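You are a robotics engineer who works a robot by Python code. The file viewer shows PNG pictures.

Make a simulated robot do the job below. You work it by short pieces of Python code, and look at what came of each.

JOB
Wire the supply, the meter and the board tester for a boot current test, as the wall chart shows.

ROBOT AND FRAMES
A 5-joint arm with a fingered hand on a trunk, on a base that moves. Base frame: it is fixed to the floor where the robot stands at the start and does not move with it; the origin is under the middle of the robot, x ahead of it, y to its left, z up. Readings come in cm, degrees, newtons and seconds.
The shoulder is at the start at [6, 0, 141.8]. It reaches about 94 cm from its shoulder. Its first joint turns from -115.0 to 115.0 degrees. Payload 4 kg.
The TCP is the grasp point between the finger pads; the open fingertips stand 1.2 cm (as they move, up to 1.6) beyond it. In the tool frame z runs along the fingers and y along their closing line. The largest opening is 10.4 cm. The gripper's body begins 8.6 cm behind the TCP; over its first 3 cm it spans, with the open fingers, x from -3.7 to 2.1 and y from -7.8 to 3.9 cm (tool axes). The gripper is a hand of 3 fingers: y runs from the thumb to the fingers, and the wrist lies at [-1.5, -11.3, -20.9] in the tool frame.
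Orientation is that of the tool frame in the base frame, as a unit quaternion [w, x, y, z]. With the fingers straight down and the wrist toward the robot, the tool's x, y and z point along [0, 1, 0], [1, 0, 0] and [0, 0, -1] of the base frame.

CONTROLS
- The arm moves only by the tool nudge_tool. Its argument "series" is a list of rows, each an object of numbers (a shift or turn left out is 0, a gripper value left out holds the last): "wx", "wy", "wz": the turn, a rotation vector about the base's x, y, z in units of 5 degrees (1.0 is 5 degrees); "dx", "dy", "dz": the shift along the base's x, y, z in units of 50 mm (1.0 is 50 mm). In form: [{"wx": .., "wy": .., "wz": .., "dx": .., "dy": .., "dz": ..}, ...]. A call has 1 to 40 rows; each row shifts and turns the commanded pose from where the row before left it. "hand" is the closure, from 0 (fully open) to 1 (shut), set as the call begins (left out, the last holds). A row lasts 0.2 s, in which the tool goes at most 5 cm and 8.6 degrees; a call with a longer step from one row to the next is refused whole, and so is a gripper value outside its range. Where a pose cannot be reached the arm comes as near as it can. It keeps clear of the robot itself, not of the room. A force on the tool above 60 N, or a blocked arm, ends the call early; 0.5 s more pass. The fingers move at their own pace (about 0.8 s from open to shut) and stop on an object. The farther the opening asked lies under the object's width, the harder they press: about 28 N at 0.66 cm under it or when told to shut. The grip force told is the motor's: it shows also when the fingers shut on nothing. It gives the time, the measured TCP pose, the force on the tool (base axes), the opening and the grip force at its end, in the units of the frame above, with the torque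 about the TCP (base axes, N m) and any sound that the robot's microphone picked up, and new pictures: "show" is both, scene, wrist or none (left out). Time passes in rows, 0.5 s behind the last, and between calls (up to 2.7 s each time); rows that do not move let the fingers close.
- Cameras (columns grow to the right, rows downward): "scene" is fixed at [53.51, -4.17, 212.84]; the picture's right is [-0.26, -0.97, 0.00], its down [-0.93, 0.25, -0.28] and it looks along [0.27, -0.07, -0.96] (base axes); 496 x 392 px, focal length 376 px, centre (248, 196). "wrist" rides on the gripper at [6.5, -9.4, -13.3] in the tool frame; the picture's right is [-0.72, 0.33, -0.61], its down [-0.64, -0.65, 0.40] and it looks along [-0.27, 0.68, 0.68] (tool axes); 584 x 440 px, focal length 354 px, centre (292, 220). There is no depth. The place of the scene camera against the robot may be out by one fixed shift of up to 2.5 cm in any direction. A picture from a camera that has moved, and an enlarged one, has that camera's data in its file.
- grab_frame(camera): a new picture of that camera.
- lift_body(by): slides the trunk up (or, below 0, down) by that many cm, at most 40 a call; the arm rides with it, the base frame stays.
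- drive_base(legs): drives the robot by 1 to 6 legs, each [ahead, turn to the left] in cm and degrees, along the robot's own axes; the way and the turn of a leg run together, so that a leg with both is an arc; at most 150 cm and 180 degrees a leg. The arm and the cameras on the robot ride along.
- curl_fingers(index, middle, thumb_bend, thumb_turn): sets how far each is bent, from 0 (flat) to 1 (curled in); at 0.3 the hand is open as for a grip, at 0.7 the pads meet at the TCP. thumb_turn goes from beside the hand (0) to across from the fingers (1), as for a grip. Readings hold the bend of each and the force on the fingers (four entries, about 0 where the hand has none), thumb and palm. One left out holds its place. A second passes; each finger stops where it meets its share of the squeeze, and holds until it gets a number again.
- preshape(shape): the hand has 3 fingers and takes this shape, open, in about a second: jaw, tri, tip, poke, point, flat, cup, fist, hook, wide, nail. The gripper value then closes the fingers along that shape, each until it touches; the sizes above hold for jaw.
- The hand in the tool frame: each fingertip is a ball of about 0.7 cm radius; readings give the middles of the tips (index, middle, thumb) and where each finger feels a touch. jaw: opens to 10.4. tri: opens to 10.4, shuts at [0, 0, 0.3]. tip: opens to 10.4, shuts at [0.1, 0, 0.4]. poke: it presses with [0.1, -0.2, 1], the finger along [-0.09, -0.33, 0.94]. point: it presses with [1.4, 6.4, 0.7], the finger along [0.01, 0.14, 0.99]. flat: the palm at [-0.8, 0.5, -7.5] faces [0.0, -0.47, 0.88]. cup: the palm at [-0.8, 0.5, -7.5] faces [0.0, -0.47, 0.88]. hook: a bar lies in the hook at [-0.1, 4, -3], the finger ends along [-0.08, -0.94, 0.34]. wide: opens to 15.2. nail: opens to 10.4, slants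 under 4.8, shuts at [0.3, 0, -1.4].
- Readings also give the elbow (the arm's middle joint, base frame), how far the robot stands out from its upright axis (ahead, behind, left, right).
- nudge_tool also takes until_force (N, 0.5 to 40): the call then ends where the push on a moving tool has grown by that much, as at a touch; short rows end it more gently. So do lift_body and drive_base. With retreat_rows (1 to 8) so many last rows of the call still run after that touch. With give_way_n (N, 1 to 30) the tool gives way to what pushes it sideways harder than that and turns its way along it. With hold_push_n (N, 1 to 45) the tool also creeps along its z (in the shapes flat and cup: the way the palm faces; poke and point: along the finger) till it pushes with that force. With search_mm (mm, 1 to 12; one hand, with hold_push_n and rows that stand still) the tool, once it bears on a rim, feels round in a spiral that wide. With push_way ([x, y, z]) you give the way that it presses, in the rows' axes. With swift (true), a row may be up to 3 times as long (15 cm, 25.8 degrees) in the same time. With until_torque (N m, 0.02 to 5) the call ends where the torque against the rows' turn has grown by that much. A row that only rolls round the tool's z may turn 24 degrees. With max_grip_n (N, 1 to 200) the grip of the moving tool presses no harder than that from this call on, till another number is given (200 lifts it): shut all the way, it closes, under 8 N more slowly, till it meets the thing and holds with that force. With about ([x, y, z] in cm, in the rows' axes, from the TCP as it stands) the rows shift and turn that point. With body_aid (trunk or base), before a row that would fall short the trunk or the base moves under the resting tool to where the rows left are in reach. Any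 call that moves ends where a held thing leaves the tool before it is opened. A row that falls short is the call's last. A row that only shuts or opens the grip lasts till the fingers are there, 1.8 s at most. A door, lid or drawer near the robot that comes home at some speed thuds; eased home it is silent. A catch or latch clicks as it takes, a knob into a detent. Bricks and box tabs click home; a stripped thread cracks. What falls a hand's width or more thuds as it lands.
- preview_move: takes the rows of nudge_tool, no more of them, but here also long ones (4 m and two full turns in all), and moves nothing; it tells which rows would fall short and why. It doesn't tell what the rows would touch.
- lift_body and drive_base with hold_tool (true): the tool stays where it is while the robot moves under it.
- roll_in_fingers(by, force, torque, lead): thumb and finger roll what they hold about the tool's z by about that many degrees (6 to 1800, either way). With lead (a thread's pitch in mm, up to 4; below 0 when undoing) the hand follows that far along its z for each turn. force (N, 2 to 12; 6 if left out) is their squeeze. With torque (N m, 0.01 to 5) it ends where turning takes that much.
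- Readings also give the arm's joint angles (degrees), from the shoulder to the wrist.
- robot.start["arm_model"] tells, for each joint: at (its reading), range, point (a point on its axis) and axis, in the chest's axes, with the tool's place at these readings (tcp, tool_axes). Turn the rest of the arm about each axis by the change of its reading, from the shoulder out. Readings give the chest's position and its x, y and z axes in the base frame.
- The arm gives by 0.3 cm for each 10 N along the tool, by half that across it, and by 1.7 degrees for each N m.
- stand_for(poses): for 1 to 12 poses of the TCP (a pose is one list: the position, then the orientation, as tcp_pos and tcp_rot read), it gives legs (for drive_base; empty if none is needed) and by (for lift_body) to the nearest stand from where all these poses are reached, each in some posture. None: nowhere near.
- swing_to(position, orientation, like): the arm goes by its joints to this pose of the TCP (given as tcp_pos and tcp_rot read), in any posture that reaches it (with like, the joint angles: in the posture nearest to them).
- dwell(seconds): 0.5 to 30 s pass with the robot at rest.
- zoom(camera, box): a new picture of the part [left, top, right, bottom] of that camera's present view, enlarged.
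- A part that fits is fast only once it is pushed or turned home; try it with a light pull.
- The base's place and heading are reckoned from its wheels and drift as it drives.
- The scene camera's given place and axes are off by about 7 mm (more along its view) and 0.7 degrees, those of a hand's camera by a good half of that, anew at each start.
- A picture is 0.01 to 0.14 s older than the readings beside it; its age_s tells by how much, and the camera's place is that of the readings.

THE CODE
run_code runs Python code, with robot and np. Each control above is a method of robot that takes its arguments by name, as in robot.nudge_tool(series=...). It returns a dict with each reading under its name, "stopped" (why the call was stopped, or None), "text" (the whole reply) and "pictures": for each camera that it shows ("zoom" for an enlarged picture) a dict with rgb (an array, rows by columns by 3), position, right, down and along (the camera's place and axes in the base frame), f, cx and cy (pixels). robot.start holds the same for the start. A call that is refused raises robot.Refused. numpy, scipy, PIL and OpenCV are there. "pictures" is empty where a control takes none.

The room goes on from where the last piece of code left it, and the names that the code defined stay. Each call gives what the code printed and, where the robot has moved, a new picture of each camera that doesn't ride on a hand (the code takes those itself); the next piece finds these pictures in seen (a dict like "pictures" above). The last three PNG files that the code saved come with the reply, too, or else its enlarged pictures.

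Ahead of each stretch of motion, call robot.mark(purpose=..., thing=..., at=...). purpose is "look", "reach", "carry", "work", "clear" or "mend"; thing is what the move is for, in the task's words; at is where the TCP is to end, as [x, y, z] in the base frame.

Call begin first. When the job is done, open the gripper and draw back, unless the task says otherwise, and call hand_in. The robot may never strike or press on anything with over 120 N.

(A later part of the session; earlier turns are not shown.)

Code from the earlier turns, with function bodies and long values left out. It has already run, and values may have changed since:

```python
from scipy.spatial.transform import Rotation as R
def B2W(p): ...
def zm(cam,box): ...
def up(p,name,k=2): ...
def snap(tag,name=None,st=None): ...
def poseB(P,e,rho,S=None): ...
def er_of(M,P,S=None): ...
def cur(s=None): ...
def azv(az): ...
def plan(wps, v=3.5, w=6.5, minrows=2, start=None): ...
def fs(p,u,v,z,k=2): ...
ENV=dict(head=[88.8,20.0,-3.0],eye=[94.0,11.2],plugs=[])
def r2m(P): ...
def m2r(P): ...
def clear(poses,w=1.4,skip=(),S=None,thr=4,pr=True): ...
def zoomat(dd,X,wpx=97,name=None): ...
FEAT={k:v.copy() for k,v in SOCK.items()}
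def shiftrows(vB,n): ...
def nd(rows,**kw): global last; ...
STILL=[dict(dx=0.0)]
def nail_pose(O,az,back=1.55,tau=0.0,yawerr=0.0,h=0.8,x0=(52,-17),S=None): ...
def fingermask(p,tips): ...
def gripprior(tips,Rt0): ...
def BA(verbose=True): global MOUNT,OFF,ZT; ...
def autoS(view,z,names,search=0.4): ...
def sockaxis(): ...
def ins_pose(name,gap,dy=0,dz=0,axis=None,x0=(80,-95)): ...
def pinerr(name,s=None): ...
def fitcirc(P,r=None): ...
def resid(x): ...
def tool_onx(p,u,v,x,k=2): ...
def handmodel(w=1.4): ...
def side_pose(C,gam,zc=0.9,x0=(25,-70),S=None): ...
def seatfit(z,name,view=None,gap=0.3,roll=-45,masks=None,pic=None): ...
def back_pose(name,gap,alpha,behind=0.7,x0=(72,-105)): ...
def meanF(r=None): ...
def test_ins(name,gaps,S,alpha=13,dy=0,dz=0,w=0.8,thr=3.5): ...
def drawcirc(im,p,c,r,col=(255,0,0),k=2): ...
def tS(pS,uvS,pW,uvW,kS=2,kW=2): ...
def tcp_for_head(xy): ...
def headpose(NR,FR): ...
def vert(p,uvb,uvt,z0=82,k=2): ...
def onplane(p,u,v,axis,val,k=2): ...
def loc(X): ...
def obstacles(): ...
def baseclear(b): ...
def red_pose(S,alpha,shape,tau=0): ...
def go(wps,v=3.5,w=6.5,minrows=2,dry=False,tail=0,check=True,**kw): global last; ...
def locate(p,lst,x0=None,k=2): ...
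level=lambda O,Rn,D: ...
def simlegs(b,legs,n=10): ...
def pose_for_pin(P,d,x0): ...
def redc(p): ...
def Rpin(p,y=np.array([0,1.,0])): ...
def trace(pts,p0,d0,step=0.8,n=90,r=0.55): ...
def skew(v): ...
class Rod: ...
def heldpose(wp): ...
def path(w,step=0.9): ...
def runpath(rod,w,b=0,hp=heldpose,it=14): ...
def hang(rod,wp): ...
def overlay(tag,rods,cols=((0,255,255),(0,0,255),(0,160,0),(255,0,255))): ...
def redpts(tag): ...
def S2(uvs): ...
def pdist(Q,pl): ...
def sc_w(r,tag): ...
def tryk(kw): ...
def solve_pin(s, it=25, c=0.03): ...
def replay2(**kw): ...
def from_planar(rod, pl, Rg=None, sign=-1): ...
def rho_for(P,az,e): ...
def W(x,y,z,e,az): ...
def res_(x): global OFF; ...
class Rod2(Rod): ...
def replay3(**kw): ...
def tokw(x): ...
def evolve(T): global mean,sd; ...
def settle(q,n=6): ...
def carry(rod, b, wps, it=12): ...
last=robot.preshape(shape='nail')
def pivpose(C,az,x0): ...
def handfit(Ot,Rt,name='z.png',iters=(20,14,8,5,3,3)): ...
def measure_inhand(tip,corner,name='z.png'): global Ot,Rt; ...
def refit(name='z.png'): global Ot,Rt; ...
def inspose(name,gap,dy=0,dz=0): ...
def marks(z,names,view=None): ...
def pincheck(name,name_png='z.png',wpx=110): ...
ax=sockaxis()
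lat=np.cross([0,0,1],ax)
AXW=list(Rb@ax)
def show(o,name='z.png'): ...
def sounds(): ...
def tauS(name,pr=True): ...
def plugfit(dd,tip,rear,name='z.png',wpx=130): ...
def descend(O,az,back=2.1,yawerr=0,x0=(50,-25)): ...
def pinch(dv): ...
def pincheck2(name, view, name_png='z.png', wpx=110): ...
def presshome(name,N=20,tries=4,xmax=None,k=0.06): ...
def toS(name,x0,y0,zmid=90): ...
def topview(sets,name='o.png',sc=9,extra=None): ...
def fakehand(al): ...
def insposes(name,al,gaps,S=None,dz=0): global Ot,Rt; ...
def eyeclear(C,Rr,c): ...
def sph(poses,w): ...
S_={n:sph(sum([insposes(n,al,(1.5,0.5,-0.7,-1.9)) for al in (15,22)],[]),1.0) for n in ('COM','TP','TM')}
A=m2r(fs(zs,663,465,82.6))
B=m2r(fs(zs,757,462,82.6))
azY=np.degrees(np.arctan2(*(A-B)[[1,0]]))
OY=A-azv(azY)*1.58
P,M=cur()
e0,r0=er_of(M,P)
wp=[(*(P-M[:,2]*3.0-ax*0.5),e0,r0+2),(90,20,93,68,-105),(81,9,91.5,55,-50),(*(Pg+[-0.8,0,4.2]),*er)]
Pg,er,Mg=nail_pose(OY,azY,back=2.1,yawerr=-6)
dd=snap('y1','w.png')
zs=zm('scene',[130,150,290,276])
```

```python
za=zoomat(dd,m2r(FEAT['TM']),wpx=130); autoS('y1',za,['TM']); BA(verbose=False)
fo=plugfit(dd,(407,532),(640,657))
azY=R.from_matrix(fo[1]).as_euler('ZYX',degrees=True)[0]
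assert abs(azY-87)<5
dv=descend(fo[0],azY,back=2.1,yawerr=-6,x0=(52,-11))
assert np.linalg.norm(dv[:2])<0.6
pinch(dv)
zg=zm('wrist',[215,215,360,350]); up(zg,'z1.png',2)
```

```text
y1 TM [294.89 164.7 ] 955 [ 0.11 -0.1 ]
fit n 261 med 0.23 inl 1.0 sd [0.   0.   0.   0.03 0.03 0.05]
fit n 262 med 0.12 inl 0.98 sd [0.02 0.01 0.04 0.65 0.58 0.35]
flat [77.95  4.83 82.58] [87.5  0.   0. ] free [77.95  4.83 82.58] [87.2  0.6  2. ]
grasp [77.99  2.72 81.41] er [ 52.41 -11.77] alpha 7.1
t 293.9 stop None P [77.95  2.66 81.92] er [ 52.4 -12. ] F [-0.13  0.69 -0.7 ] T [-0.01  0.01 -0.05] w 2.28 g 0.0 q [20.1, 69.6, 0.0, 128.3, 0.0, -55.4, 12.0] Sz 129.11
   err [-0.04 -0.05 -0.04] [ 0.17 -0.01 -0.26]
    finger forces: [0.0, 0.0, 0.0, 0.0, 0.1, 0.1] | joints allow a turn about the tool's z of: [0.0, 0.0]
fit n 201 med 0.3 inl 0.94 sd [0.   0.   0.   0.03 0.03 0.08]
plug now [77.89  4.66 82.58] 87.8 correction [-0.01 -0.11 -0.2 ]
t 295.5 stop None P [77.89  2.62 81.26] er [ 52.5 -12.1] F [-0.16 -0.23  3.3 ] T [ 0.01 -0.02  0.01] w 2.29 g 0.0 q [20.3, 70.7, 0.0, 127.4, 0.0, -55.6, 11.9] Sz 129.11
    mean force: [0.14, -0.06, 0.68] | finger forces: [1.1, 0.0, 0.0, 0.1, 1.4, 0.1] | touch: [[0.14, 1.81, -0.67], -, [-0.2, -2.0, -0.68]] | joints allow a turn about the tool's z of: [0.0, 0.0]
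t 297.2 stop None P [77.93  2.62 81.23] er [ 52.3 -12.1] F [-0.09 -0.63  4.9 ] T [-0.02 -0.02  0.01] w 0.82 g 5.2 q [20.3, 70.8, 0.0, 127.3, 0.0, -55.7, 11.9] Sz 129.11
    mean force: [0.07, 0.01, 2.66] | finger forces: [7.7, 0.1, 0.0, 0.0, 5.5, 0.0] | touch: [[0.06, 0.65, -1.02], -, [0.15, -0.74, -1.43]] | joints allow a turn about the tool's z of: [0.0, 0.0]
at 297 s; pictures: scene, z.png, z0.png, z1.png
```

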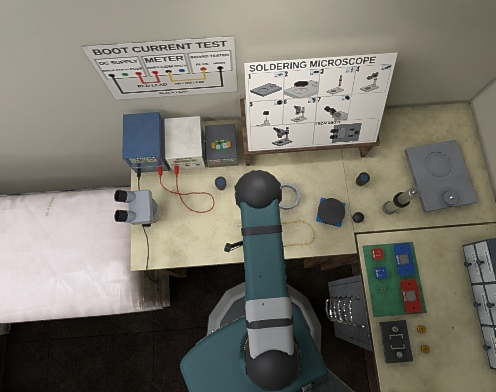

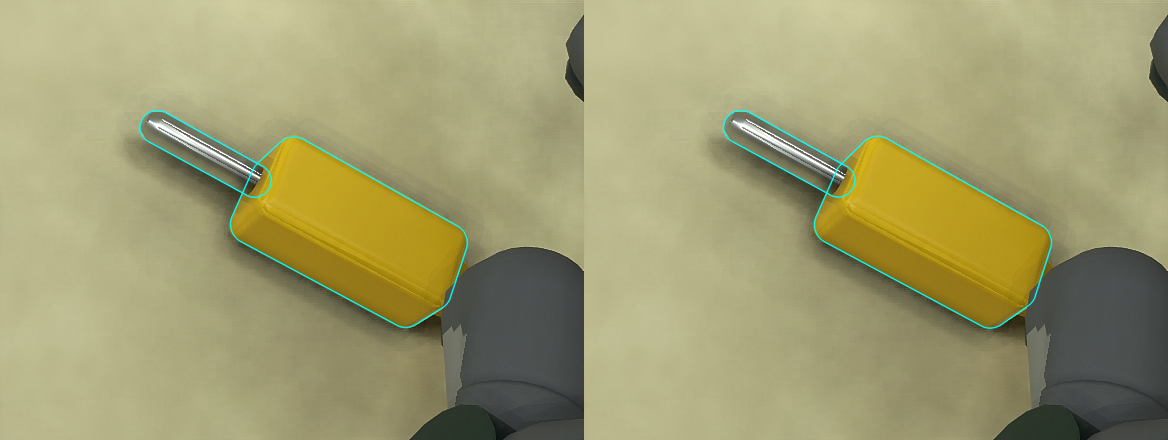

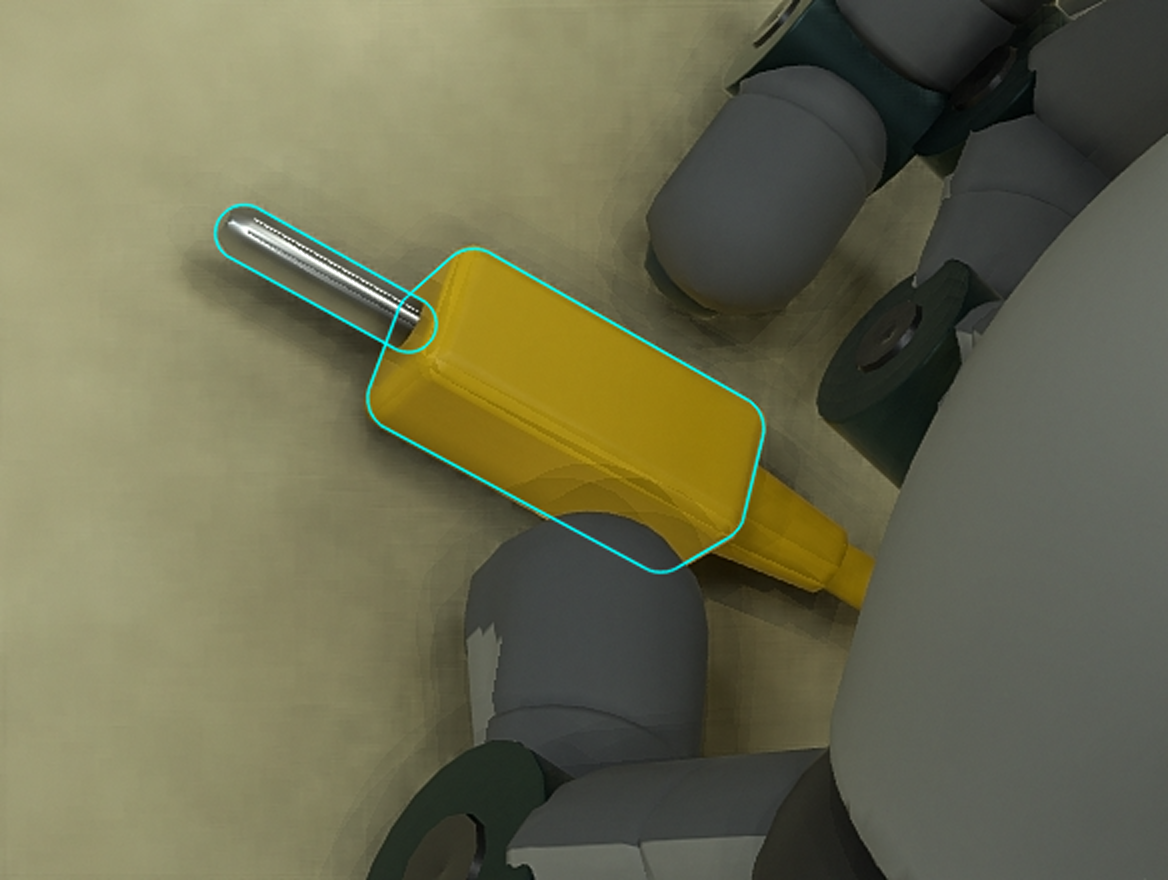

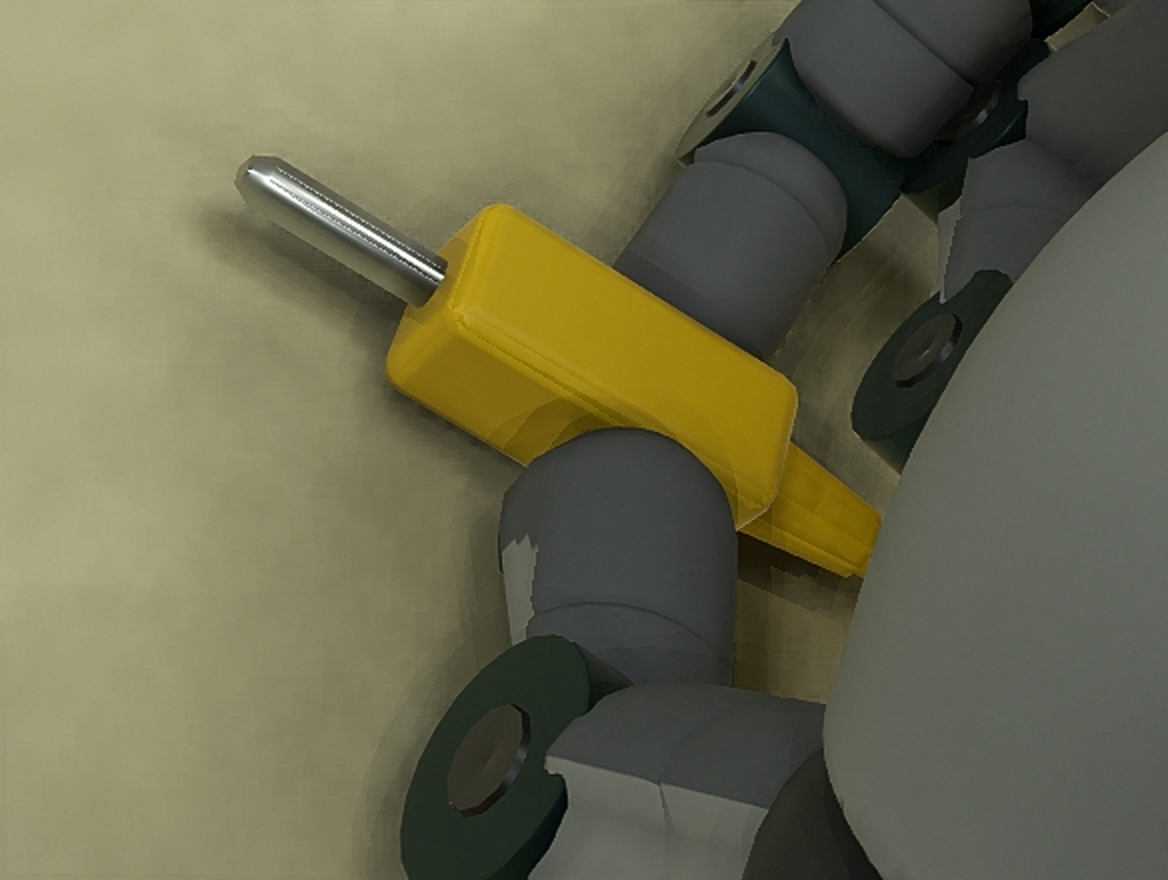

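```python
P,M=cur(); ft=np.array(last['fingertips']); mid=(ft[0]+ft[2])/2; Cg=P+M@mid; print(mid,Cg)
wp=[pivpose(Cg+[0.3,1.5,0.04],72,(51,-22)),pivpose(Cg+[1.0,3.5,0.06],62,(47,-38))]
clear(plan(wp,v=1.0,w=5)[0],w=1.0)
robot.mark(purpose='carry',thing='yellow lead',at=list(B2W(np.array(inspose('COM',0.4)[:3]))))
go(wp,v=1.0,w=5)
nd(shiftrows(np.array([0.5,0.8,3.2]),4),hand=1,max_grip_n=12)
zg=zm('wrist',[215,215,360,350]); up(zg,'z1.png',2)
```

```text
[ 0.31 -0.18 -1.43] [77.77  2.77 82.69]
clear {'table': (-0.1, 'thumb', 7), 'holder': (2.1, 'middle', 0)} n 8
t 299.2 stop None P [78.96  6.27 81.44] er [ 44.4 -42. ] F [-0.58 -1.23  2.6 ] T [-0.03 -0.02  0.02] w 0.78 g 4.8 q [16.4, 76.9, 0.0, 126.2, 0.0, -68.7, 42.3] Sz 129.11
   err [-0.16 -0.28  0.09] [-0.1  -0.03 -0.04]
    finger forces: [6.8, 0.0, 0.1, 0.0, 4.7, 0.1] | touch: [[-0.05, 0.76, -1.08], -, [0.28, -0.69, -1.45]] | joints allow a turn about the tool's z of: [0.0, 0.0]
t 301.1 stop None P [79.41  7.26 84.39] er [ 44.5 -43.1] F [-0.15 -0.84 -0.9 ] T [ 0.03 -0.05  0.  ] w 0.65 g 11.9 q [15.3, 71.3, 0.0, 130.0, 0.0, -66.8, 43.1] Sz 129.11
    finger forces: [9.6, 0.0, 0.1, 0.0, 9.7, 0.0] | touch: [[0.26, 0.42, -1.1], -, [0.28, -0.82, -1.22]] | joints allow a turn about the tool's z of: [0.0, 0.0]
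at 301 s; pictures: scene, z1.png
```

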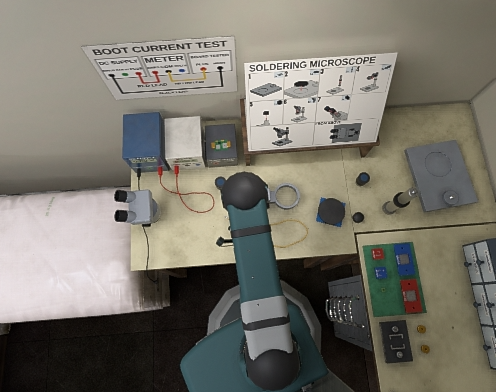

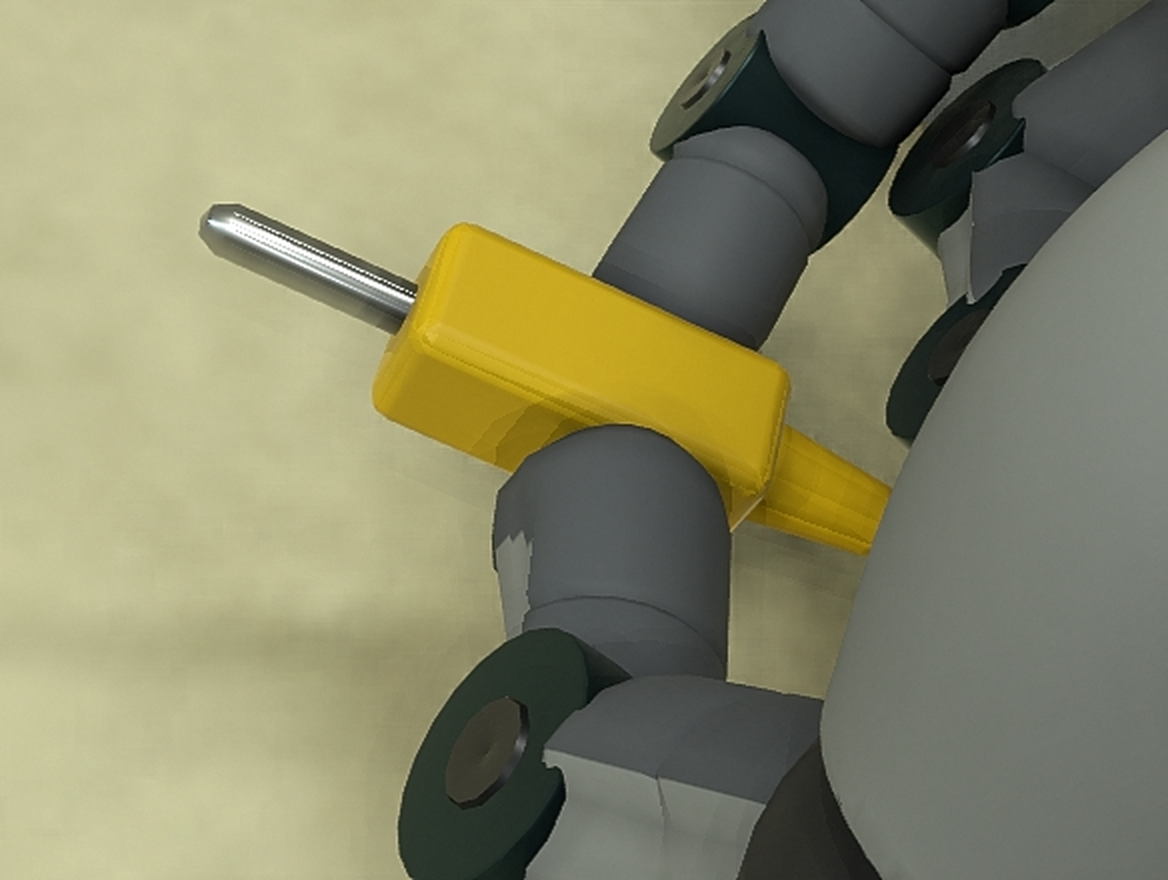

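```python
measure_inhand((103,111),(213,171),'z0.png')
ws=inspose('COM',2.8,dy=0.0,dz=1.0); print(np.round(ws,1))
wp=[(81.5,14.5,88,52,-58),(86.5,21,90,68,-100),ws]
cl=clear(plan(wp,v=2.0,w=6.5)[0],w=1.0)
for g in (0.6,-1.9):
    w_=inspose('COM',g); Pq=np.array(w_[:3]); print(g,np.round(w_,1),end=' '); clear([(Pq,poseB(Pq,*w_[3:]))],w=1.0,thr=3)
```

```text
fit n 193 med 0.3 inl 0.98 sd [0.01 0.01 0.02 1.77 0.56 0.63]
in hand O [ 2.18 -0.35 -0.65] axis [ 0.93 -0.04  0.38] alpha 22.0 yaw -2.4 roll 13.4 tip [ 3.65 -0.42 -0.05]
tips in plug [-1.82  1.16 -0.21] [-2.05 -1.05  0.19]
[  93.7   23.2   86.    72.9 -128.1]
clear {'table': (2.7, 'index', 17), 'holder': (3.4, 'index', 0), 'eye': (2.4, 'body', 17), 'plug26.4': (2.7, 'thumb', 17)} n 18
0.6 [  95.9   23.2   85.    73.  -127.2] clear {'table': (1.7, 'index', 0), 'eye': (1.5, 'body', 0), 'plug26.4': (1.2, 'thumb', 0)} n 1
-1.9 [  98.4   23.2   84.9   73.1 -126.3] clear {'table': (1.7, 'index', 0), 'meter': (0.9, 'thumb', 0), 'tester': (2.3, 'index', 0), 'eye': (1.7, 'body', 0), 'plug26.4': (1.2, 'thumb', 0)} n 1
at 301 s; pictures: z0.png
```

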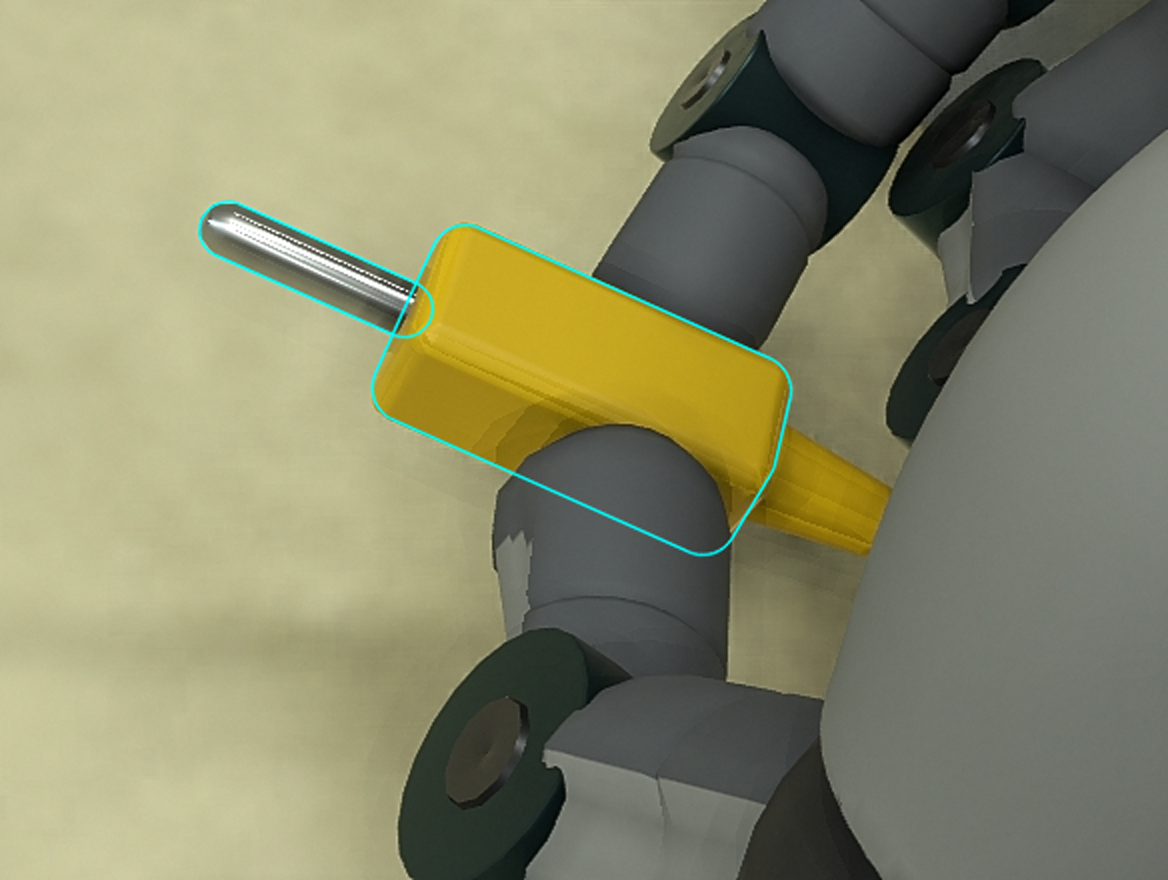

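```python
go(wp,v=2.0,w=6.5,hand=1,max_grip_n=28,tail=3)
dd=snap('y2','w.png'); refit()
za=zoomat(dd,m2r((FEAT['VOLTS']+FEAT['COM'])/2),wpx=170)
autoS('y2',za,['VOLTS','COM']); BA(verbose=False); pinerr('COM')
zs=zm('scene',[130,150,310,292]); up(zs,'zs.png',2)
```

```text
t 306.0 stop None P [93.83 23.34 86.04] er [  73.3 -128. ] F [-0.87 -0.77 -0.3 ] T [0.01 0.01 0.  ] w 0.51 g 13.0 q [-0.9, 65.8, 0.0, 93.8, 0.0, 3.7, 128.0] Sz 129.11
   err [0.11 0.17 0.08] [-0.17  0.43  0.11]
    mean force: [0.12, -0.04, -0.27] | finger forces: [11.9, 0.0, 0.0, 0.0, 12.3, 0.0] | touch: [[0.41, 0.42, -1.21], -, [0.33, -0.78, -1.2]] | joints allow a turn about the tool's z of: [0.0, 0.0]
fit n 198 med 0.39 inl 0.99 sd [0.01 0.02 0.02 1.73 0.7  0.8 ]
in hand O [ 2.31 -0.2  -0.78] axis [0.96 0.03 0.28] alpha 16.1 yaw 1.7 roll 11.8 tip [ 3.83 -0.16 -0.34]
tips in plug [-2.    1.14 -0.25] [-1.98 -1.01  0.01]
y2 VOLTS [363.9  112.13] 276 [0.11 0.03]
y2 COM [257.92 356.46] 356 [0.11 0.01]
pin: depth -2.62 lat -0.27 up 1.10 | axis lat -7.0 up 0.8
at 309 s; pictures: scene, w.png, z.png, zs.png
```

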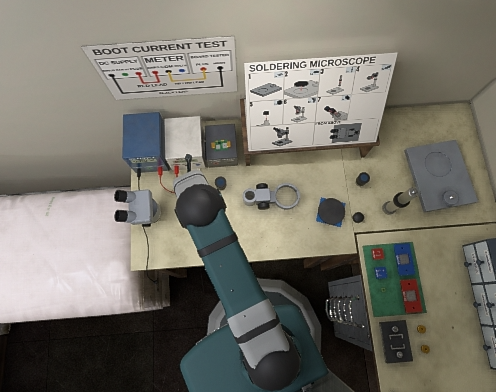

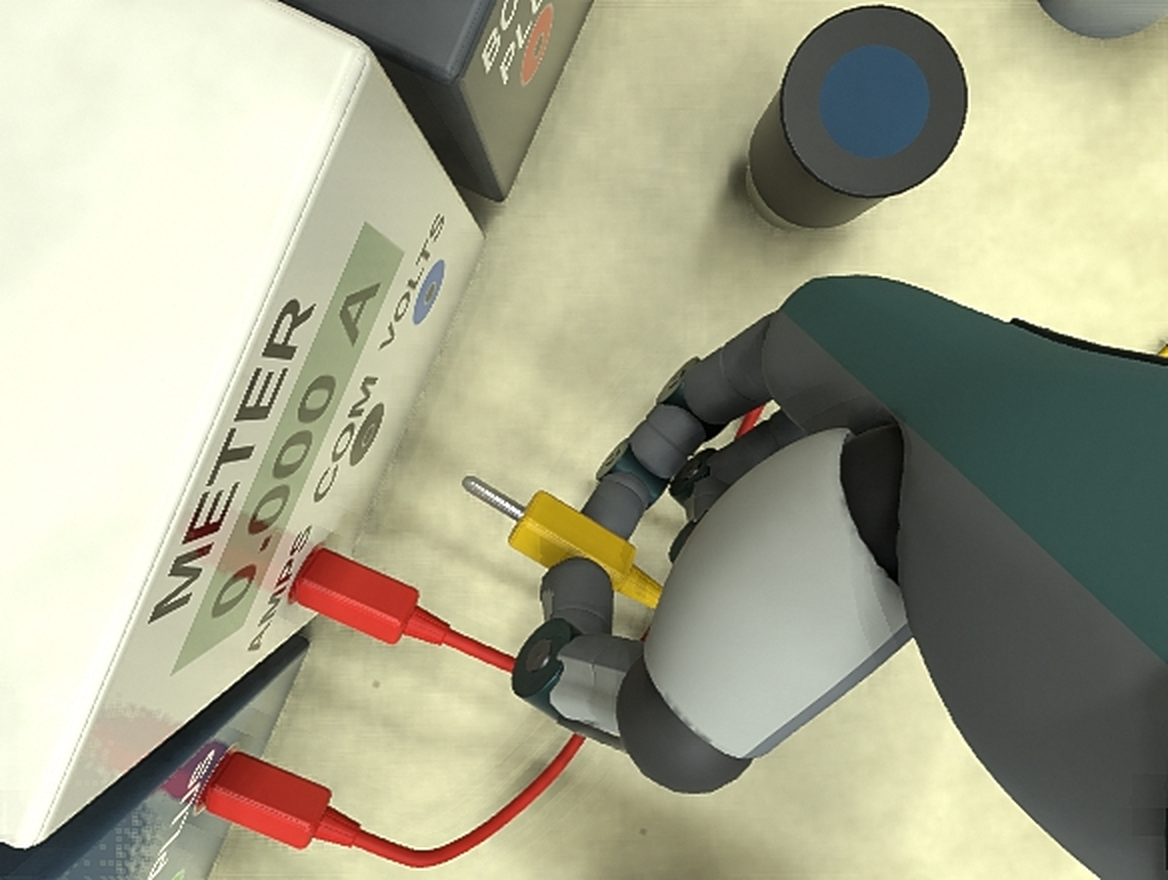

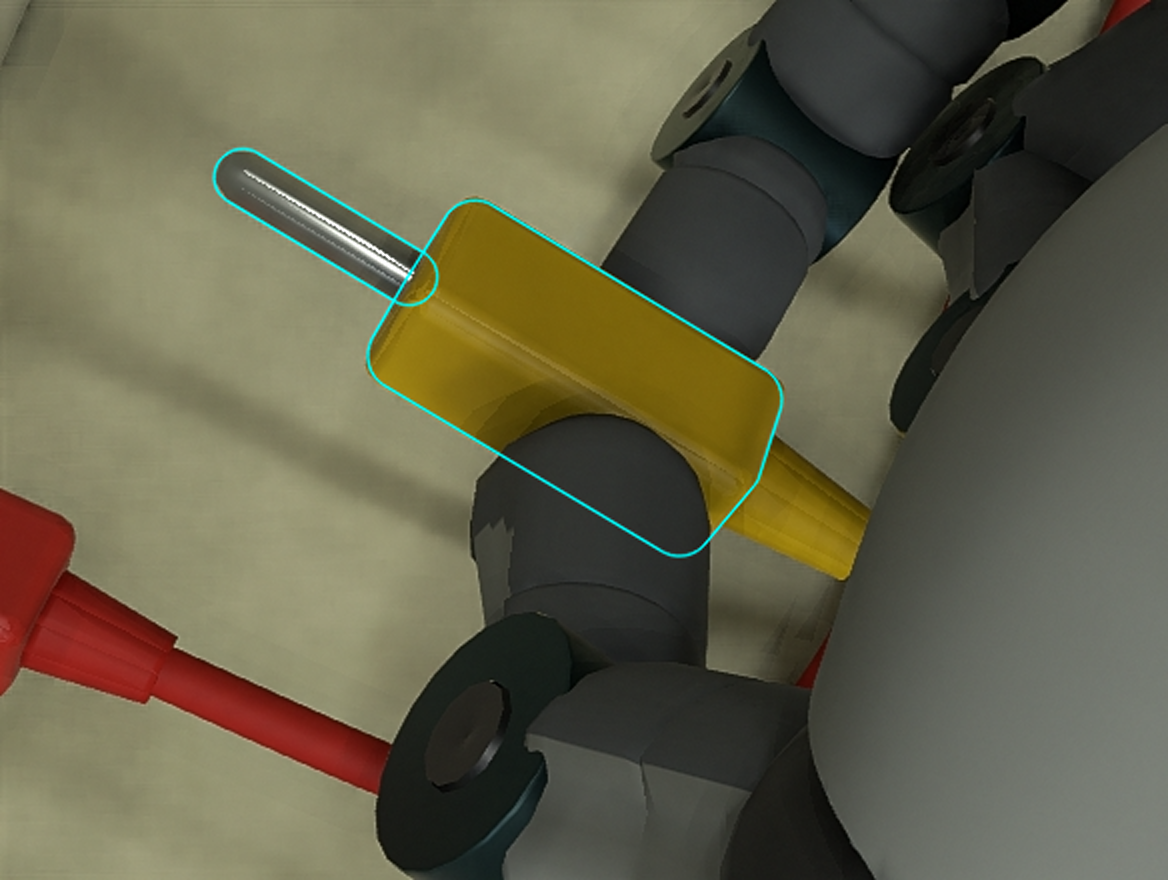

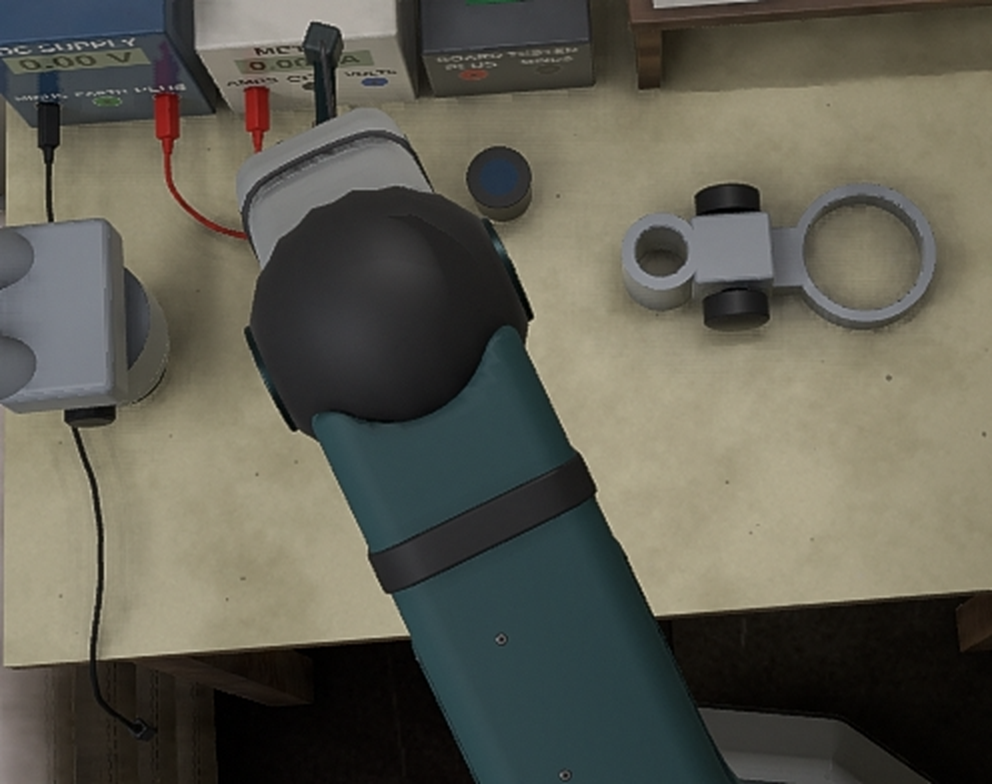

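```python
refit('z0.png')
wp=[inspose('COM',1.5,dz=0.2),inspose('COM',0.55)]
clear(plan(wp,v=1.0,w=4)[0],w=1.0,thr=2.5)
go(wp,v=1.0,w=4,tail=2)
refit('z0.png'); refit('z0.png'); pinerr('COM')
zc=pincheck2('COM','y3')
```

```text
fit n 199 med 0.4 inl 0.99 sd [0.01 0.02 0.02 1.7  0.71 0.79]
in hand O [ 2.29 -0.24 -0.78] axis [0.96 0.01 0.28] alpha 16.1 yaw 0.4 roll 11.6 tip [ 3.81 -0.23 -0.34]
tips in plug [-2.01  1.13 -0.24] [-1.94 -1.02 -0.  ]
clear {'table': (1.9, 'index', 4), 'eye': (1.9, 'body', 4), 'plug26.4': (1.2, 'thumb', 4)} n 5
t 310.2 stop None P [95.88 23.13 84.94] er [  75.9 -120.5] F [-0.38 -0.68 -0.3 ] T [ 0.03 -0.    0.04] w 0.57 g 13.0 q [0.6, 69.0, 0.0, 86.1, 0.0, 10.7, 120.3] Sz 129.11
   err [ 0.11  0.01 -0.02] [-0.07 -0.19 -0.06]
    mean force: [-0.65, -0.17, -0.56] | finger forces: [11.7, 0.0, 0.1, 0.1, 11.7, 0.0] | touch: [[0.28, 0.38, -1.28], -, [0.45, -0.78, -1.18]] | joints allow a turn about the tool's z of: [0.0, 0.0]
fit n 188 med 0.46 inl 0.99 sd [0.01 0.02 0.02 1.73 0.79 0.81]
in hand O [ 2.28 -0.22 -0.75] axis [0.96 0.01 0.29] alpha 16.7 yaw 0.8 roll 9.5 tip [ 3.79 -0.2  -0.3 ]
tips in plug [-2.    1.13 -0.2 ] [-1.98 -1.03  0.03]
fit n 191 med 0.46 inl 0.96 sd [0.01 0.02 0.02 1.75 0.8  0.8 ]
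in hand O [ 2.28 -0.22 -0.75] axis [0.96 0.01 0.29] alpha 16.6 yaw 0.8 roll 8.4 tip [ 3.79 -0.2  -0.3 ]
tips in plug [-2.    1.13 -0.18] [-1.98 -1.03  0.01]
pin: depth -0.45 lat 0.01 up -0.06 | axis lat -0.0 up -0.4
at 310 s; pictures: scene, z0.png, z.png
```

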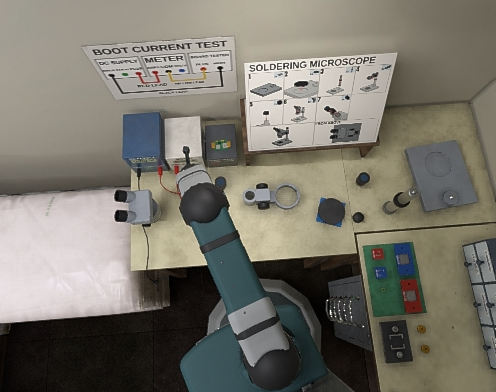

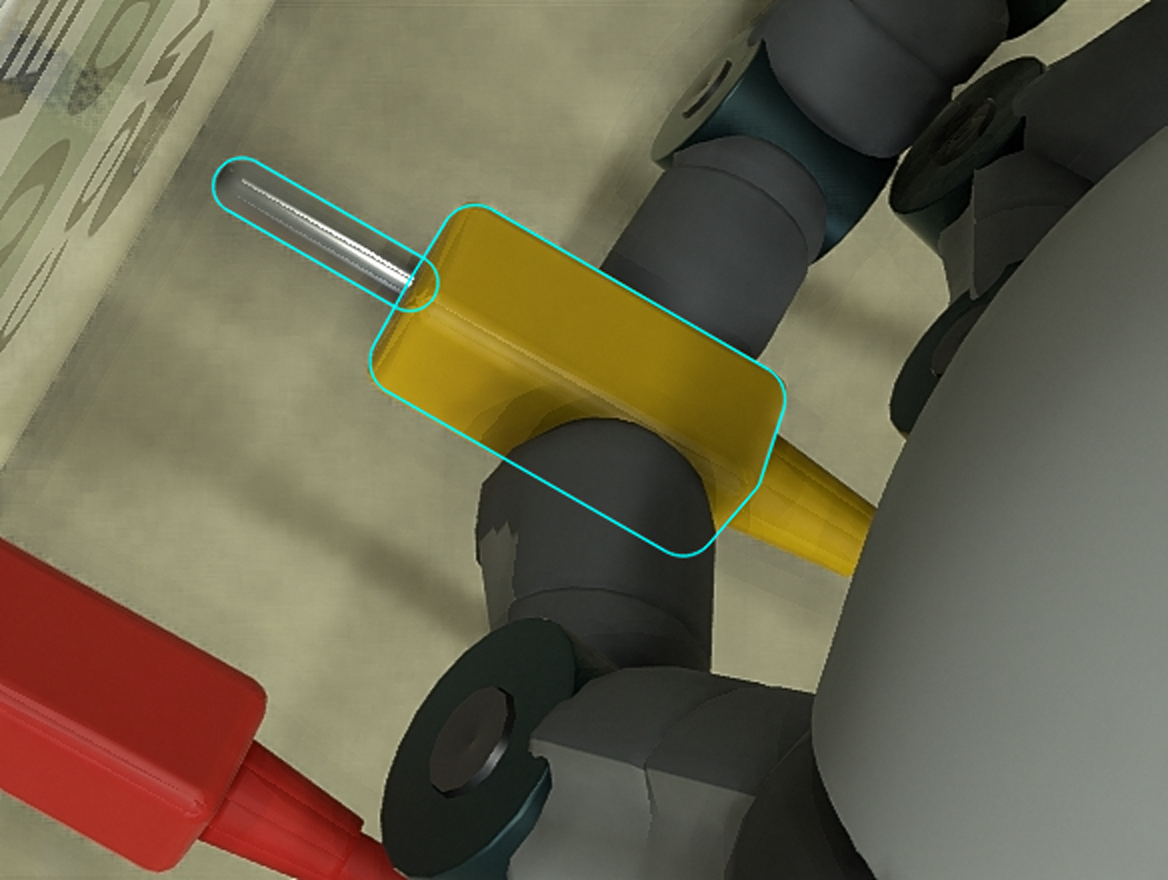

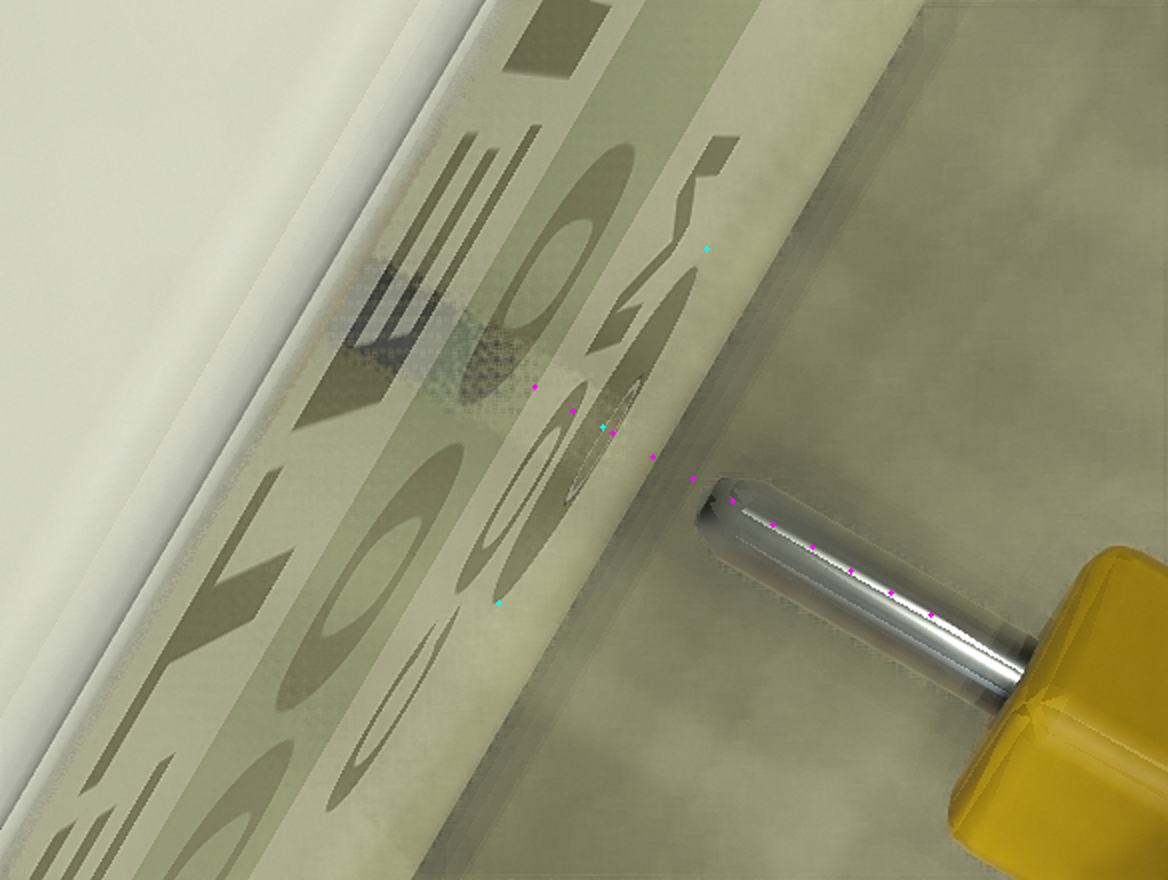

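```python
robot.mark(purpose='work',thing='yellow lead into meter COM',at=list(B2W(np.array(inspose('COM',-1.58)[:3]))))
nd(shiftrows(ax*0.2+np.array([0,0,0.06]),1)+shiftrows(ax*1.0,5),until_force=6)
nd(STILL*3,hand=1,max_grip_n=32)
refit(); pinerr('COM'); tauS('COM')
```

```text
t 312.1 stop None P [97.04 22.98 84.81] er [  76. -120.] F [-3.63 -0.17 -0.9 ] T [ 0.02 -0.01 -0.02] w 0.58 g 23.5 q [1.0, 70.2, 0.0, 83.0, 0.0, 12.7, 120.1] Sz 129.1
    finger forces: [15.7, 0.0, 0.0, 0.0, 15.8, 0.0] | touch: [[0.31, 0.44, -1.08], -, [0.29, -0.78, -1.18]] | joints allow a turn about the tool's z of: [0.0, 0.0]
t 312.9 stop None P [97.17 23.   85.02] er [  75.7 -119.8] F [-2.51 -1.28 -0.2 ] T [-0.   -0.08 -0.01] w 0.56 g 27.8 q [1.0, 70.2, 0.0, 83.0, 0.0, 12.6, 119.9] Sz 129.11
    mean force: [-2.63, 0.61, 0.52] | finger forces: [23.7, 0.0, 0.0, 0.1, 24.0, 0.0] | touch: [[0.07, 0.39, -0.98], -, [0.24, -0.8, -1.13]] | joints allow a turn about the tool's z of: [0.0, 0.0]
fit n 170 med 0.38 inl 0.96 sd [0.01 0.02 0.03 1.67 0.82 0.81]
in hand O [ 2.15 -0.23 -0.86] axis [0.96 0.01 0.26] alpha 15.1 yaw 0.3 roll 8.5 tip [ 3.68 -0.22 -0.45]
tips in plug [-1.88  1.14 -0.15] [-1.97 -1.06  0.01]
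pin: depth 0.68 lat -0.19 up 0.13 | axis lat -0.6 up 1.2
F [-2.5 -1.3 -0.2] moment at socket [-2.1 -6.   4.6] want dF(lat,up) [1.5 1.9]
at 313 s; pictures: scene, z.png
```

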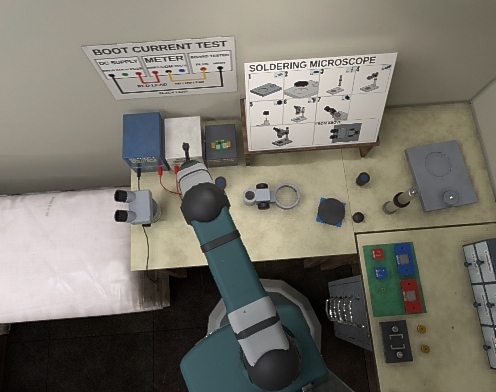

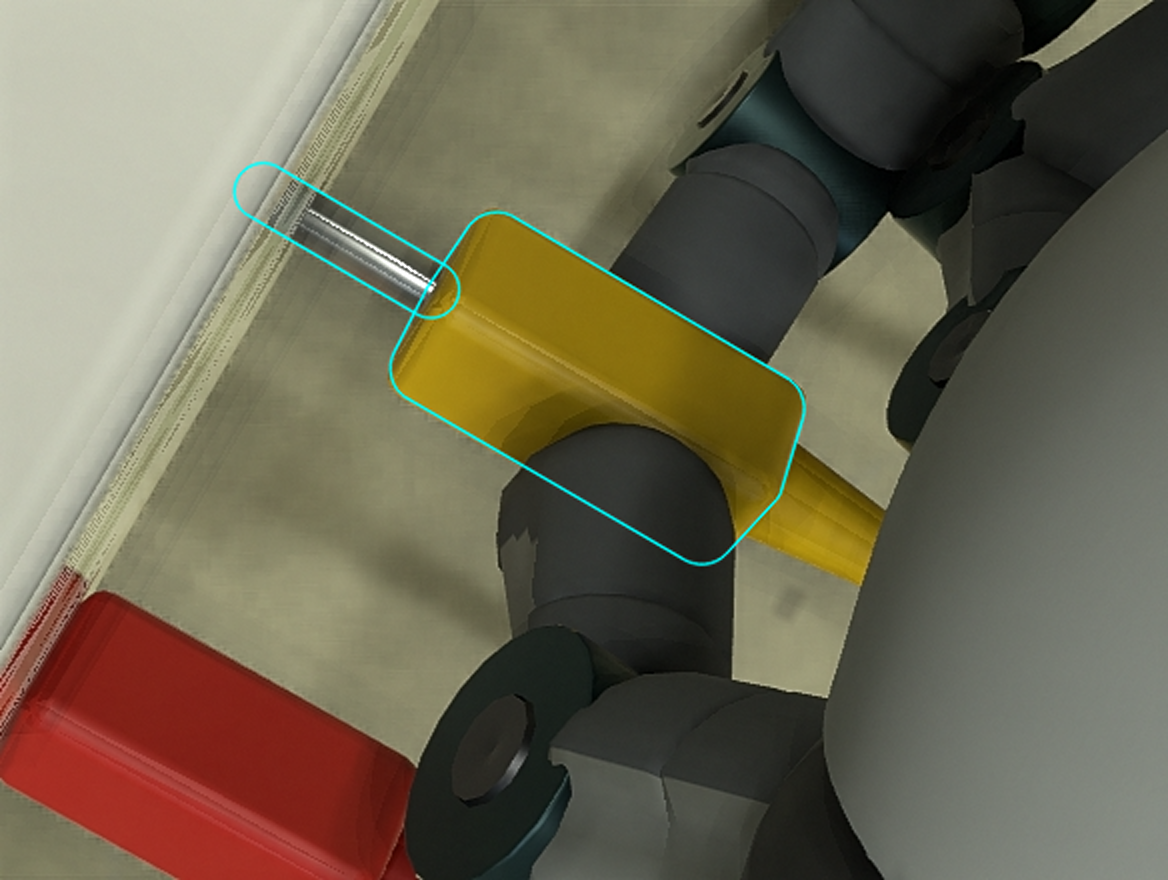

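```python
def presshome(name,N=20,tries=4,xmax=None,k=0.06,sh0=None):
    sh=np.zeros(3) if sh0 is None else sh0
    for i in range(tries):
        rows=(STILL*2+shiftrows(sh,3)+STILL*3) if i==0 else shiftrows(sh,2)+STILL*4
        nd(rows,hold_push_n=N,push_way=AXW); F,t,dF=tauS(name)
        if 'snap' in last['text']: print('SNAP'); return True
        P,M=cur()
        if xmax is not None and P[0]>xmax: print('depth limit'); return False
        sh=np.clip(-k*dF[0],-0.35,0.35)*lat+np.array([0,0,np.clip(-k*dF[1],-0.3,0.3)])
    return False
ok=presshome('COM',N=20,tries=3,xmax=98.6,sh0=lat*0.1+np.array([0,0,0.12]))
zg=zm('wrist',[215,215,360,350]); up(zg,'z.png',2); print(last['fingertips'])
```

```text
t 314.9 stop None P [98.34 23.2  85.16] er [  76.1 -119.6] F [-16.54  -0.25  -0.1 ] T [-0.01 -0.14 -0.11] w 0.56 g 28.2 q [1.4, 71.6, 0.0, 79.2, 0.0, 15.4, 119.5] Sz 129.05
    mean force: [-12.87, 1.59, -0.75] | finger forces: [25.5, 0.1, 0.0, 0.1, 25.2, 0.1] | touch: [[0.11, 0.44, -0.98], -, [0.15, -0.75, -1.12]] | joints allow a turn about the tool's z of: [0.0, 0.0] | heard: snap
F [-16.5  -0.2  -0.1] moment at socket [-1.7  1.6  2.9] want dF(lat,up) [ 1.4 -0.8]
SNAP
[[0.32, 0.91, -1.33], [-0.82, -0.27, -5.91], [0.1, -1.2, -1.53]]
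at 315 s; pictures: scene, z.png
```

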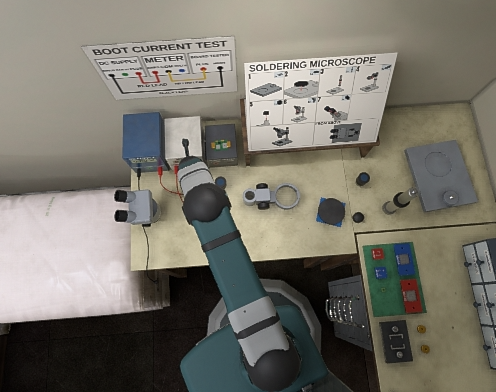

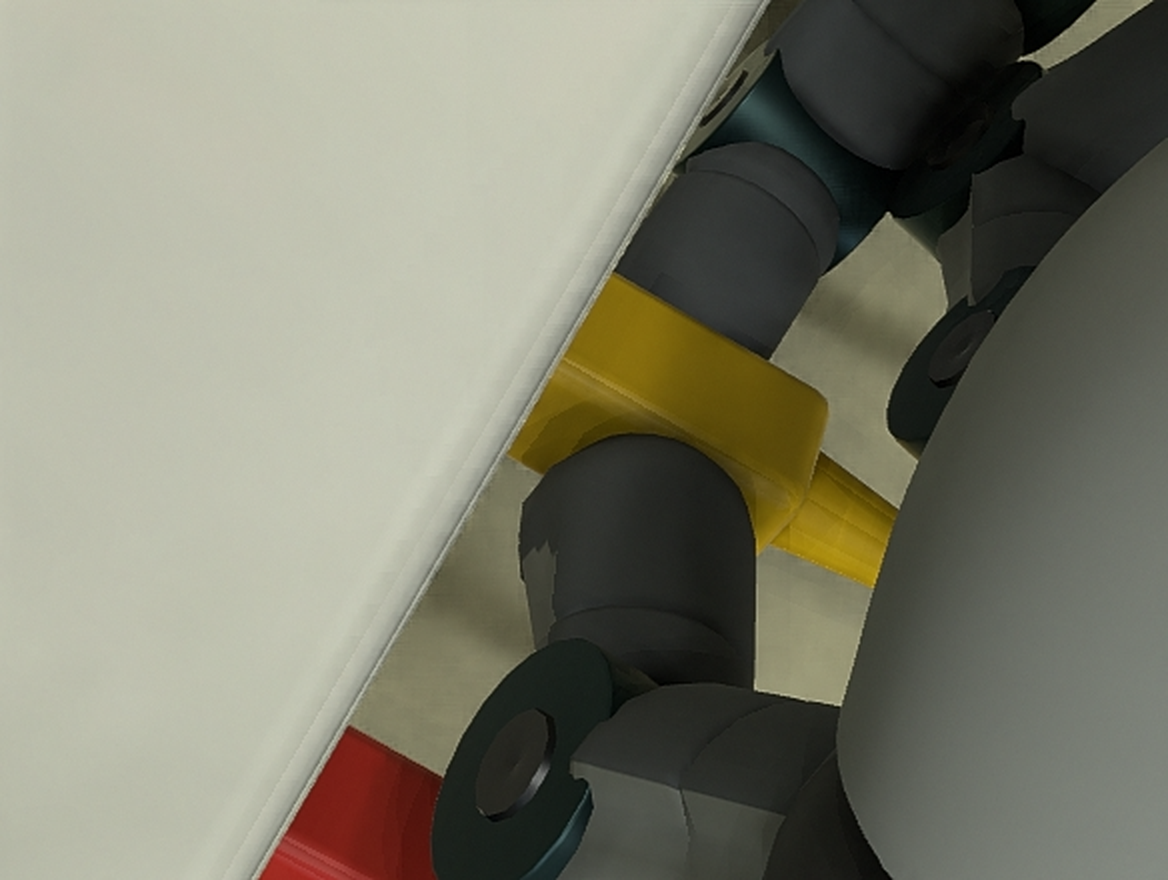

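```python
ENV['plugs']=[39.8,32.2,26.4,22.6]
robot.mark(purpose='clear',thing='yellow lead',at=list(B2W(np.array([95.5,20,89.5]))))
nd(shiftrows(-ax*0.8+np.array([0,0,-0.05]),2))
nd(STILL*1,hand=0.79)
P,M=cur(); e0,r0=er_of(M,P)
E0=m2r(np.array([93.05,11.15,87.8]))
wp=[(*(P-M[:,2]*2.6+np.array([-0.5,0,0.8])),e0,r0+2),(92.5,16.5,94,66,-75),(E0[0]-1.0,E0[1],92.0,53,-8)]
clear(plan(wp,v=2.2,w=7)[0],w=2.3)
robot.mark(purpose='reach',thing='eyepiece in front of the tester',at=list(B2W(np.array([E0[0],E0[1],84.8]))))
go(wp,v=2.2,w=7,tail=1)
dd=snap('y4','w.png')
zs=zm('scene',[130,150,310,292]); up(zs,'zs.png',2)
```

```text
t 315.8 stop None P [98.28 23.23 85.17] er [  75.7 -119.8] F [-0.57 -1.33 -0.5 ] T [-0.02 -0.06  0.02] w 0.55 g 22.5 q [1.3, 71.2, 0.0, 80.2, 0.0, 14.4, 119.6] Sz 129.04
    finger forces: [25.3, 0.0, 0.0, 0.1, 24.5, 0.1] | touch: [[0.07, 0.39, -0.98], -, [0.29, -0.85, -1.19]] | joints allow a turn about the tool's z of: [0.0, 0.0]
t 317.1 stop None P [98.3  23.3  85.18] er [  75.9 -119.6] F [-0.37  0.34  0.  ] T [-0.01 -0.    0.02] w 2.27 g 0.0 q [1.2, 71.2, 0.0, 80.0, 0.0, 14.7, 119.7] Sz 129.05
    mean force: [-0.56, -0.89, 0.01] | finger forces: [0.1, 0.1, 0.1, 0.0, 0.0, 0.0] | joints allow a turn about the tool's z of: [0.0, 0.0]
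clear {'table': (2.6, 'index', 0), 'meter': (1.2, 'index', 0), 'tester': (1.7, 'index', 0), 'eye': (2.3, 'body', 0), 'plug26.4': (1.5, 'thumb', 0), 'plug22.6': (0.1, 'index', 0)} n 20
t 321.6 stop None P [91.31 10.68 91.85] er [53.2 -7.9] F [-0.18 -0.64  0.7 ] T [-0.01  0.01 -0.02] w 2.24 g 0.0 q [11.2, 53.0, 0.0, 114.6, 0.0, -24.3, 8.0] Sz 129.05
   err [-0.08 -0.21 -0.15] [ 0.02  0.2  -0.08]
    finger forces: [0.0, 0.0, 0.1, 0.0, 0.0, 0.0] | joints allow a turn about the tool's z of: [0.0, 0.0]
at 322 s; pictures: scene, w.png, zs.png
```

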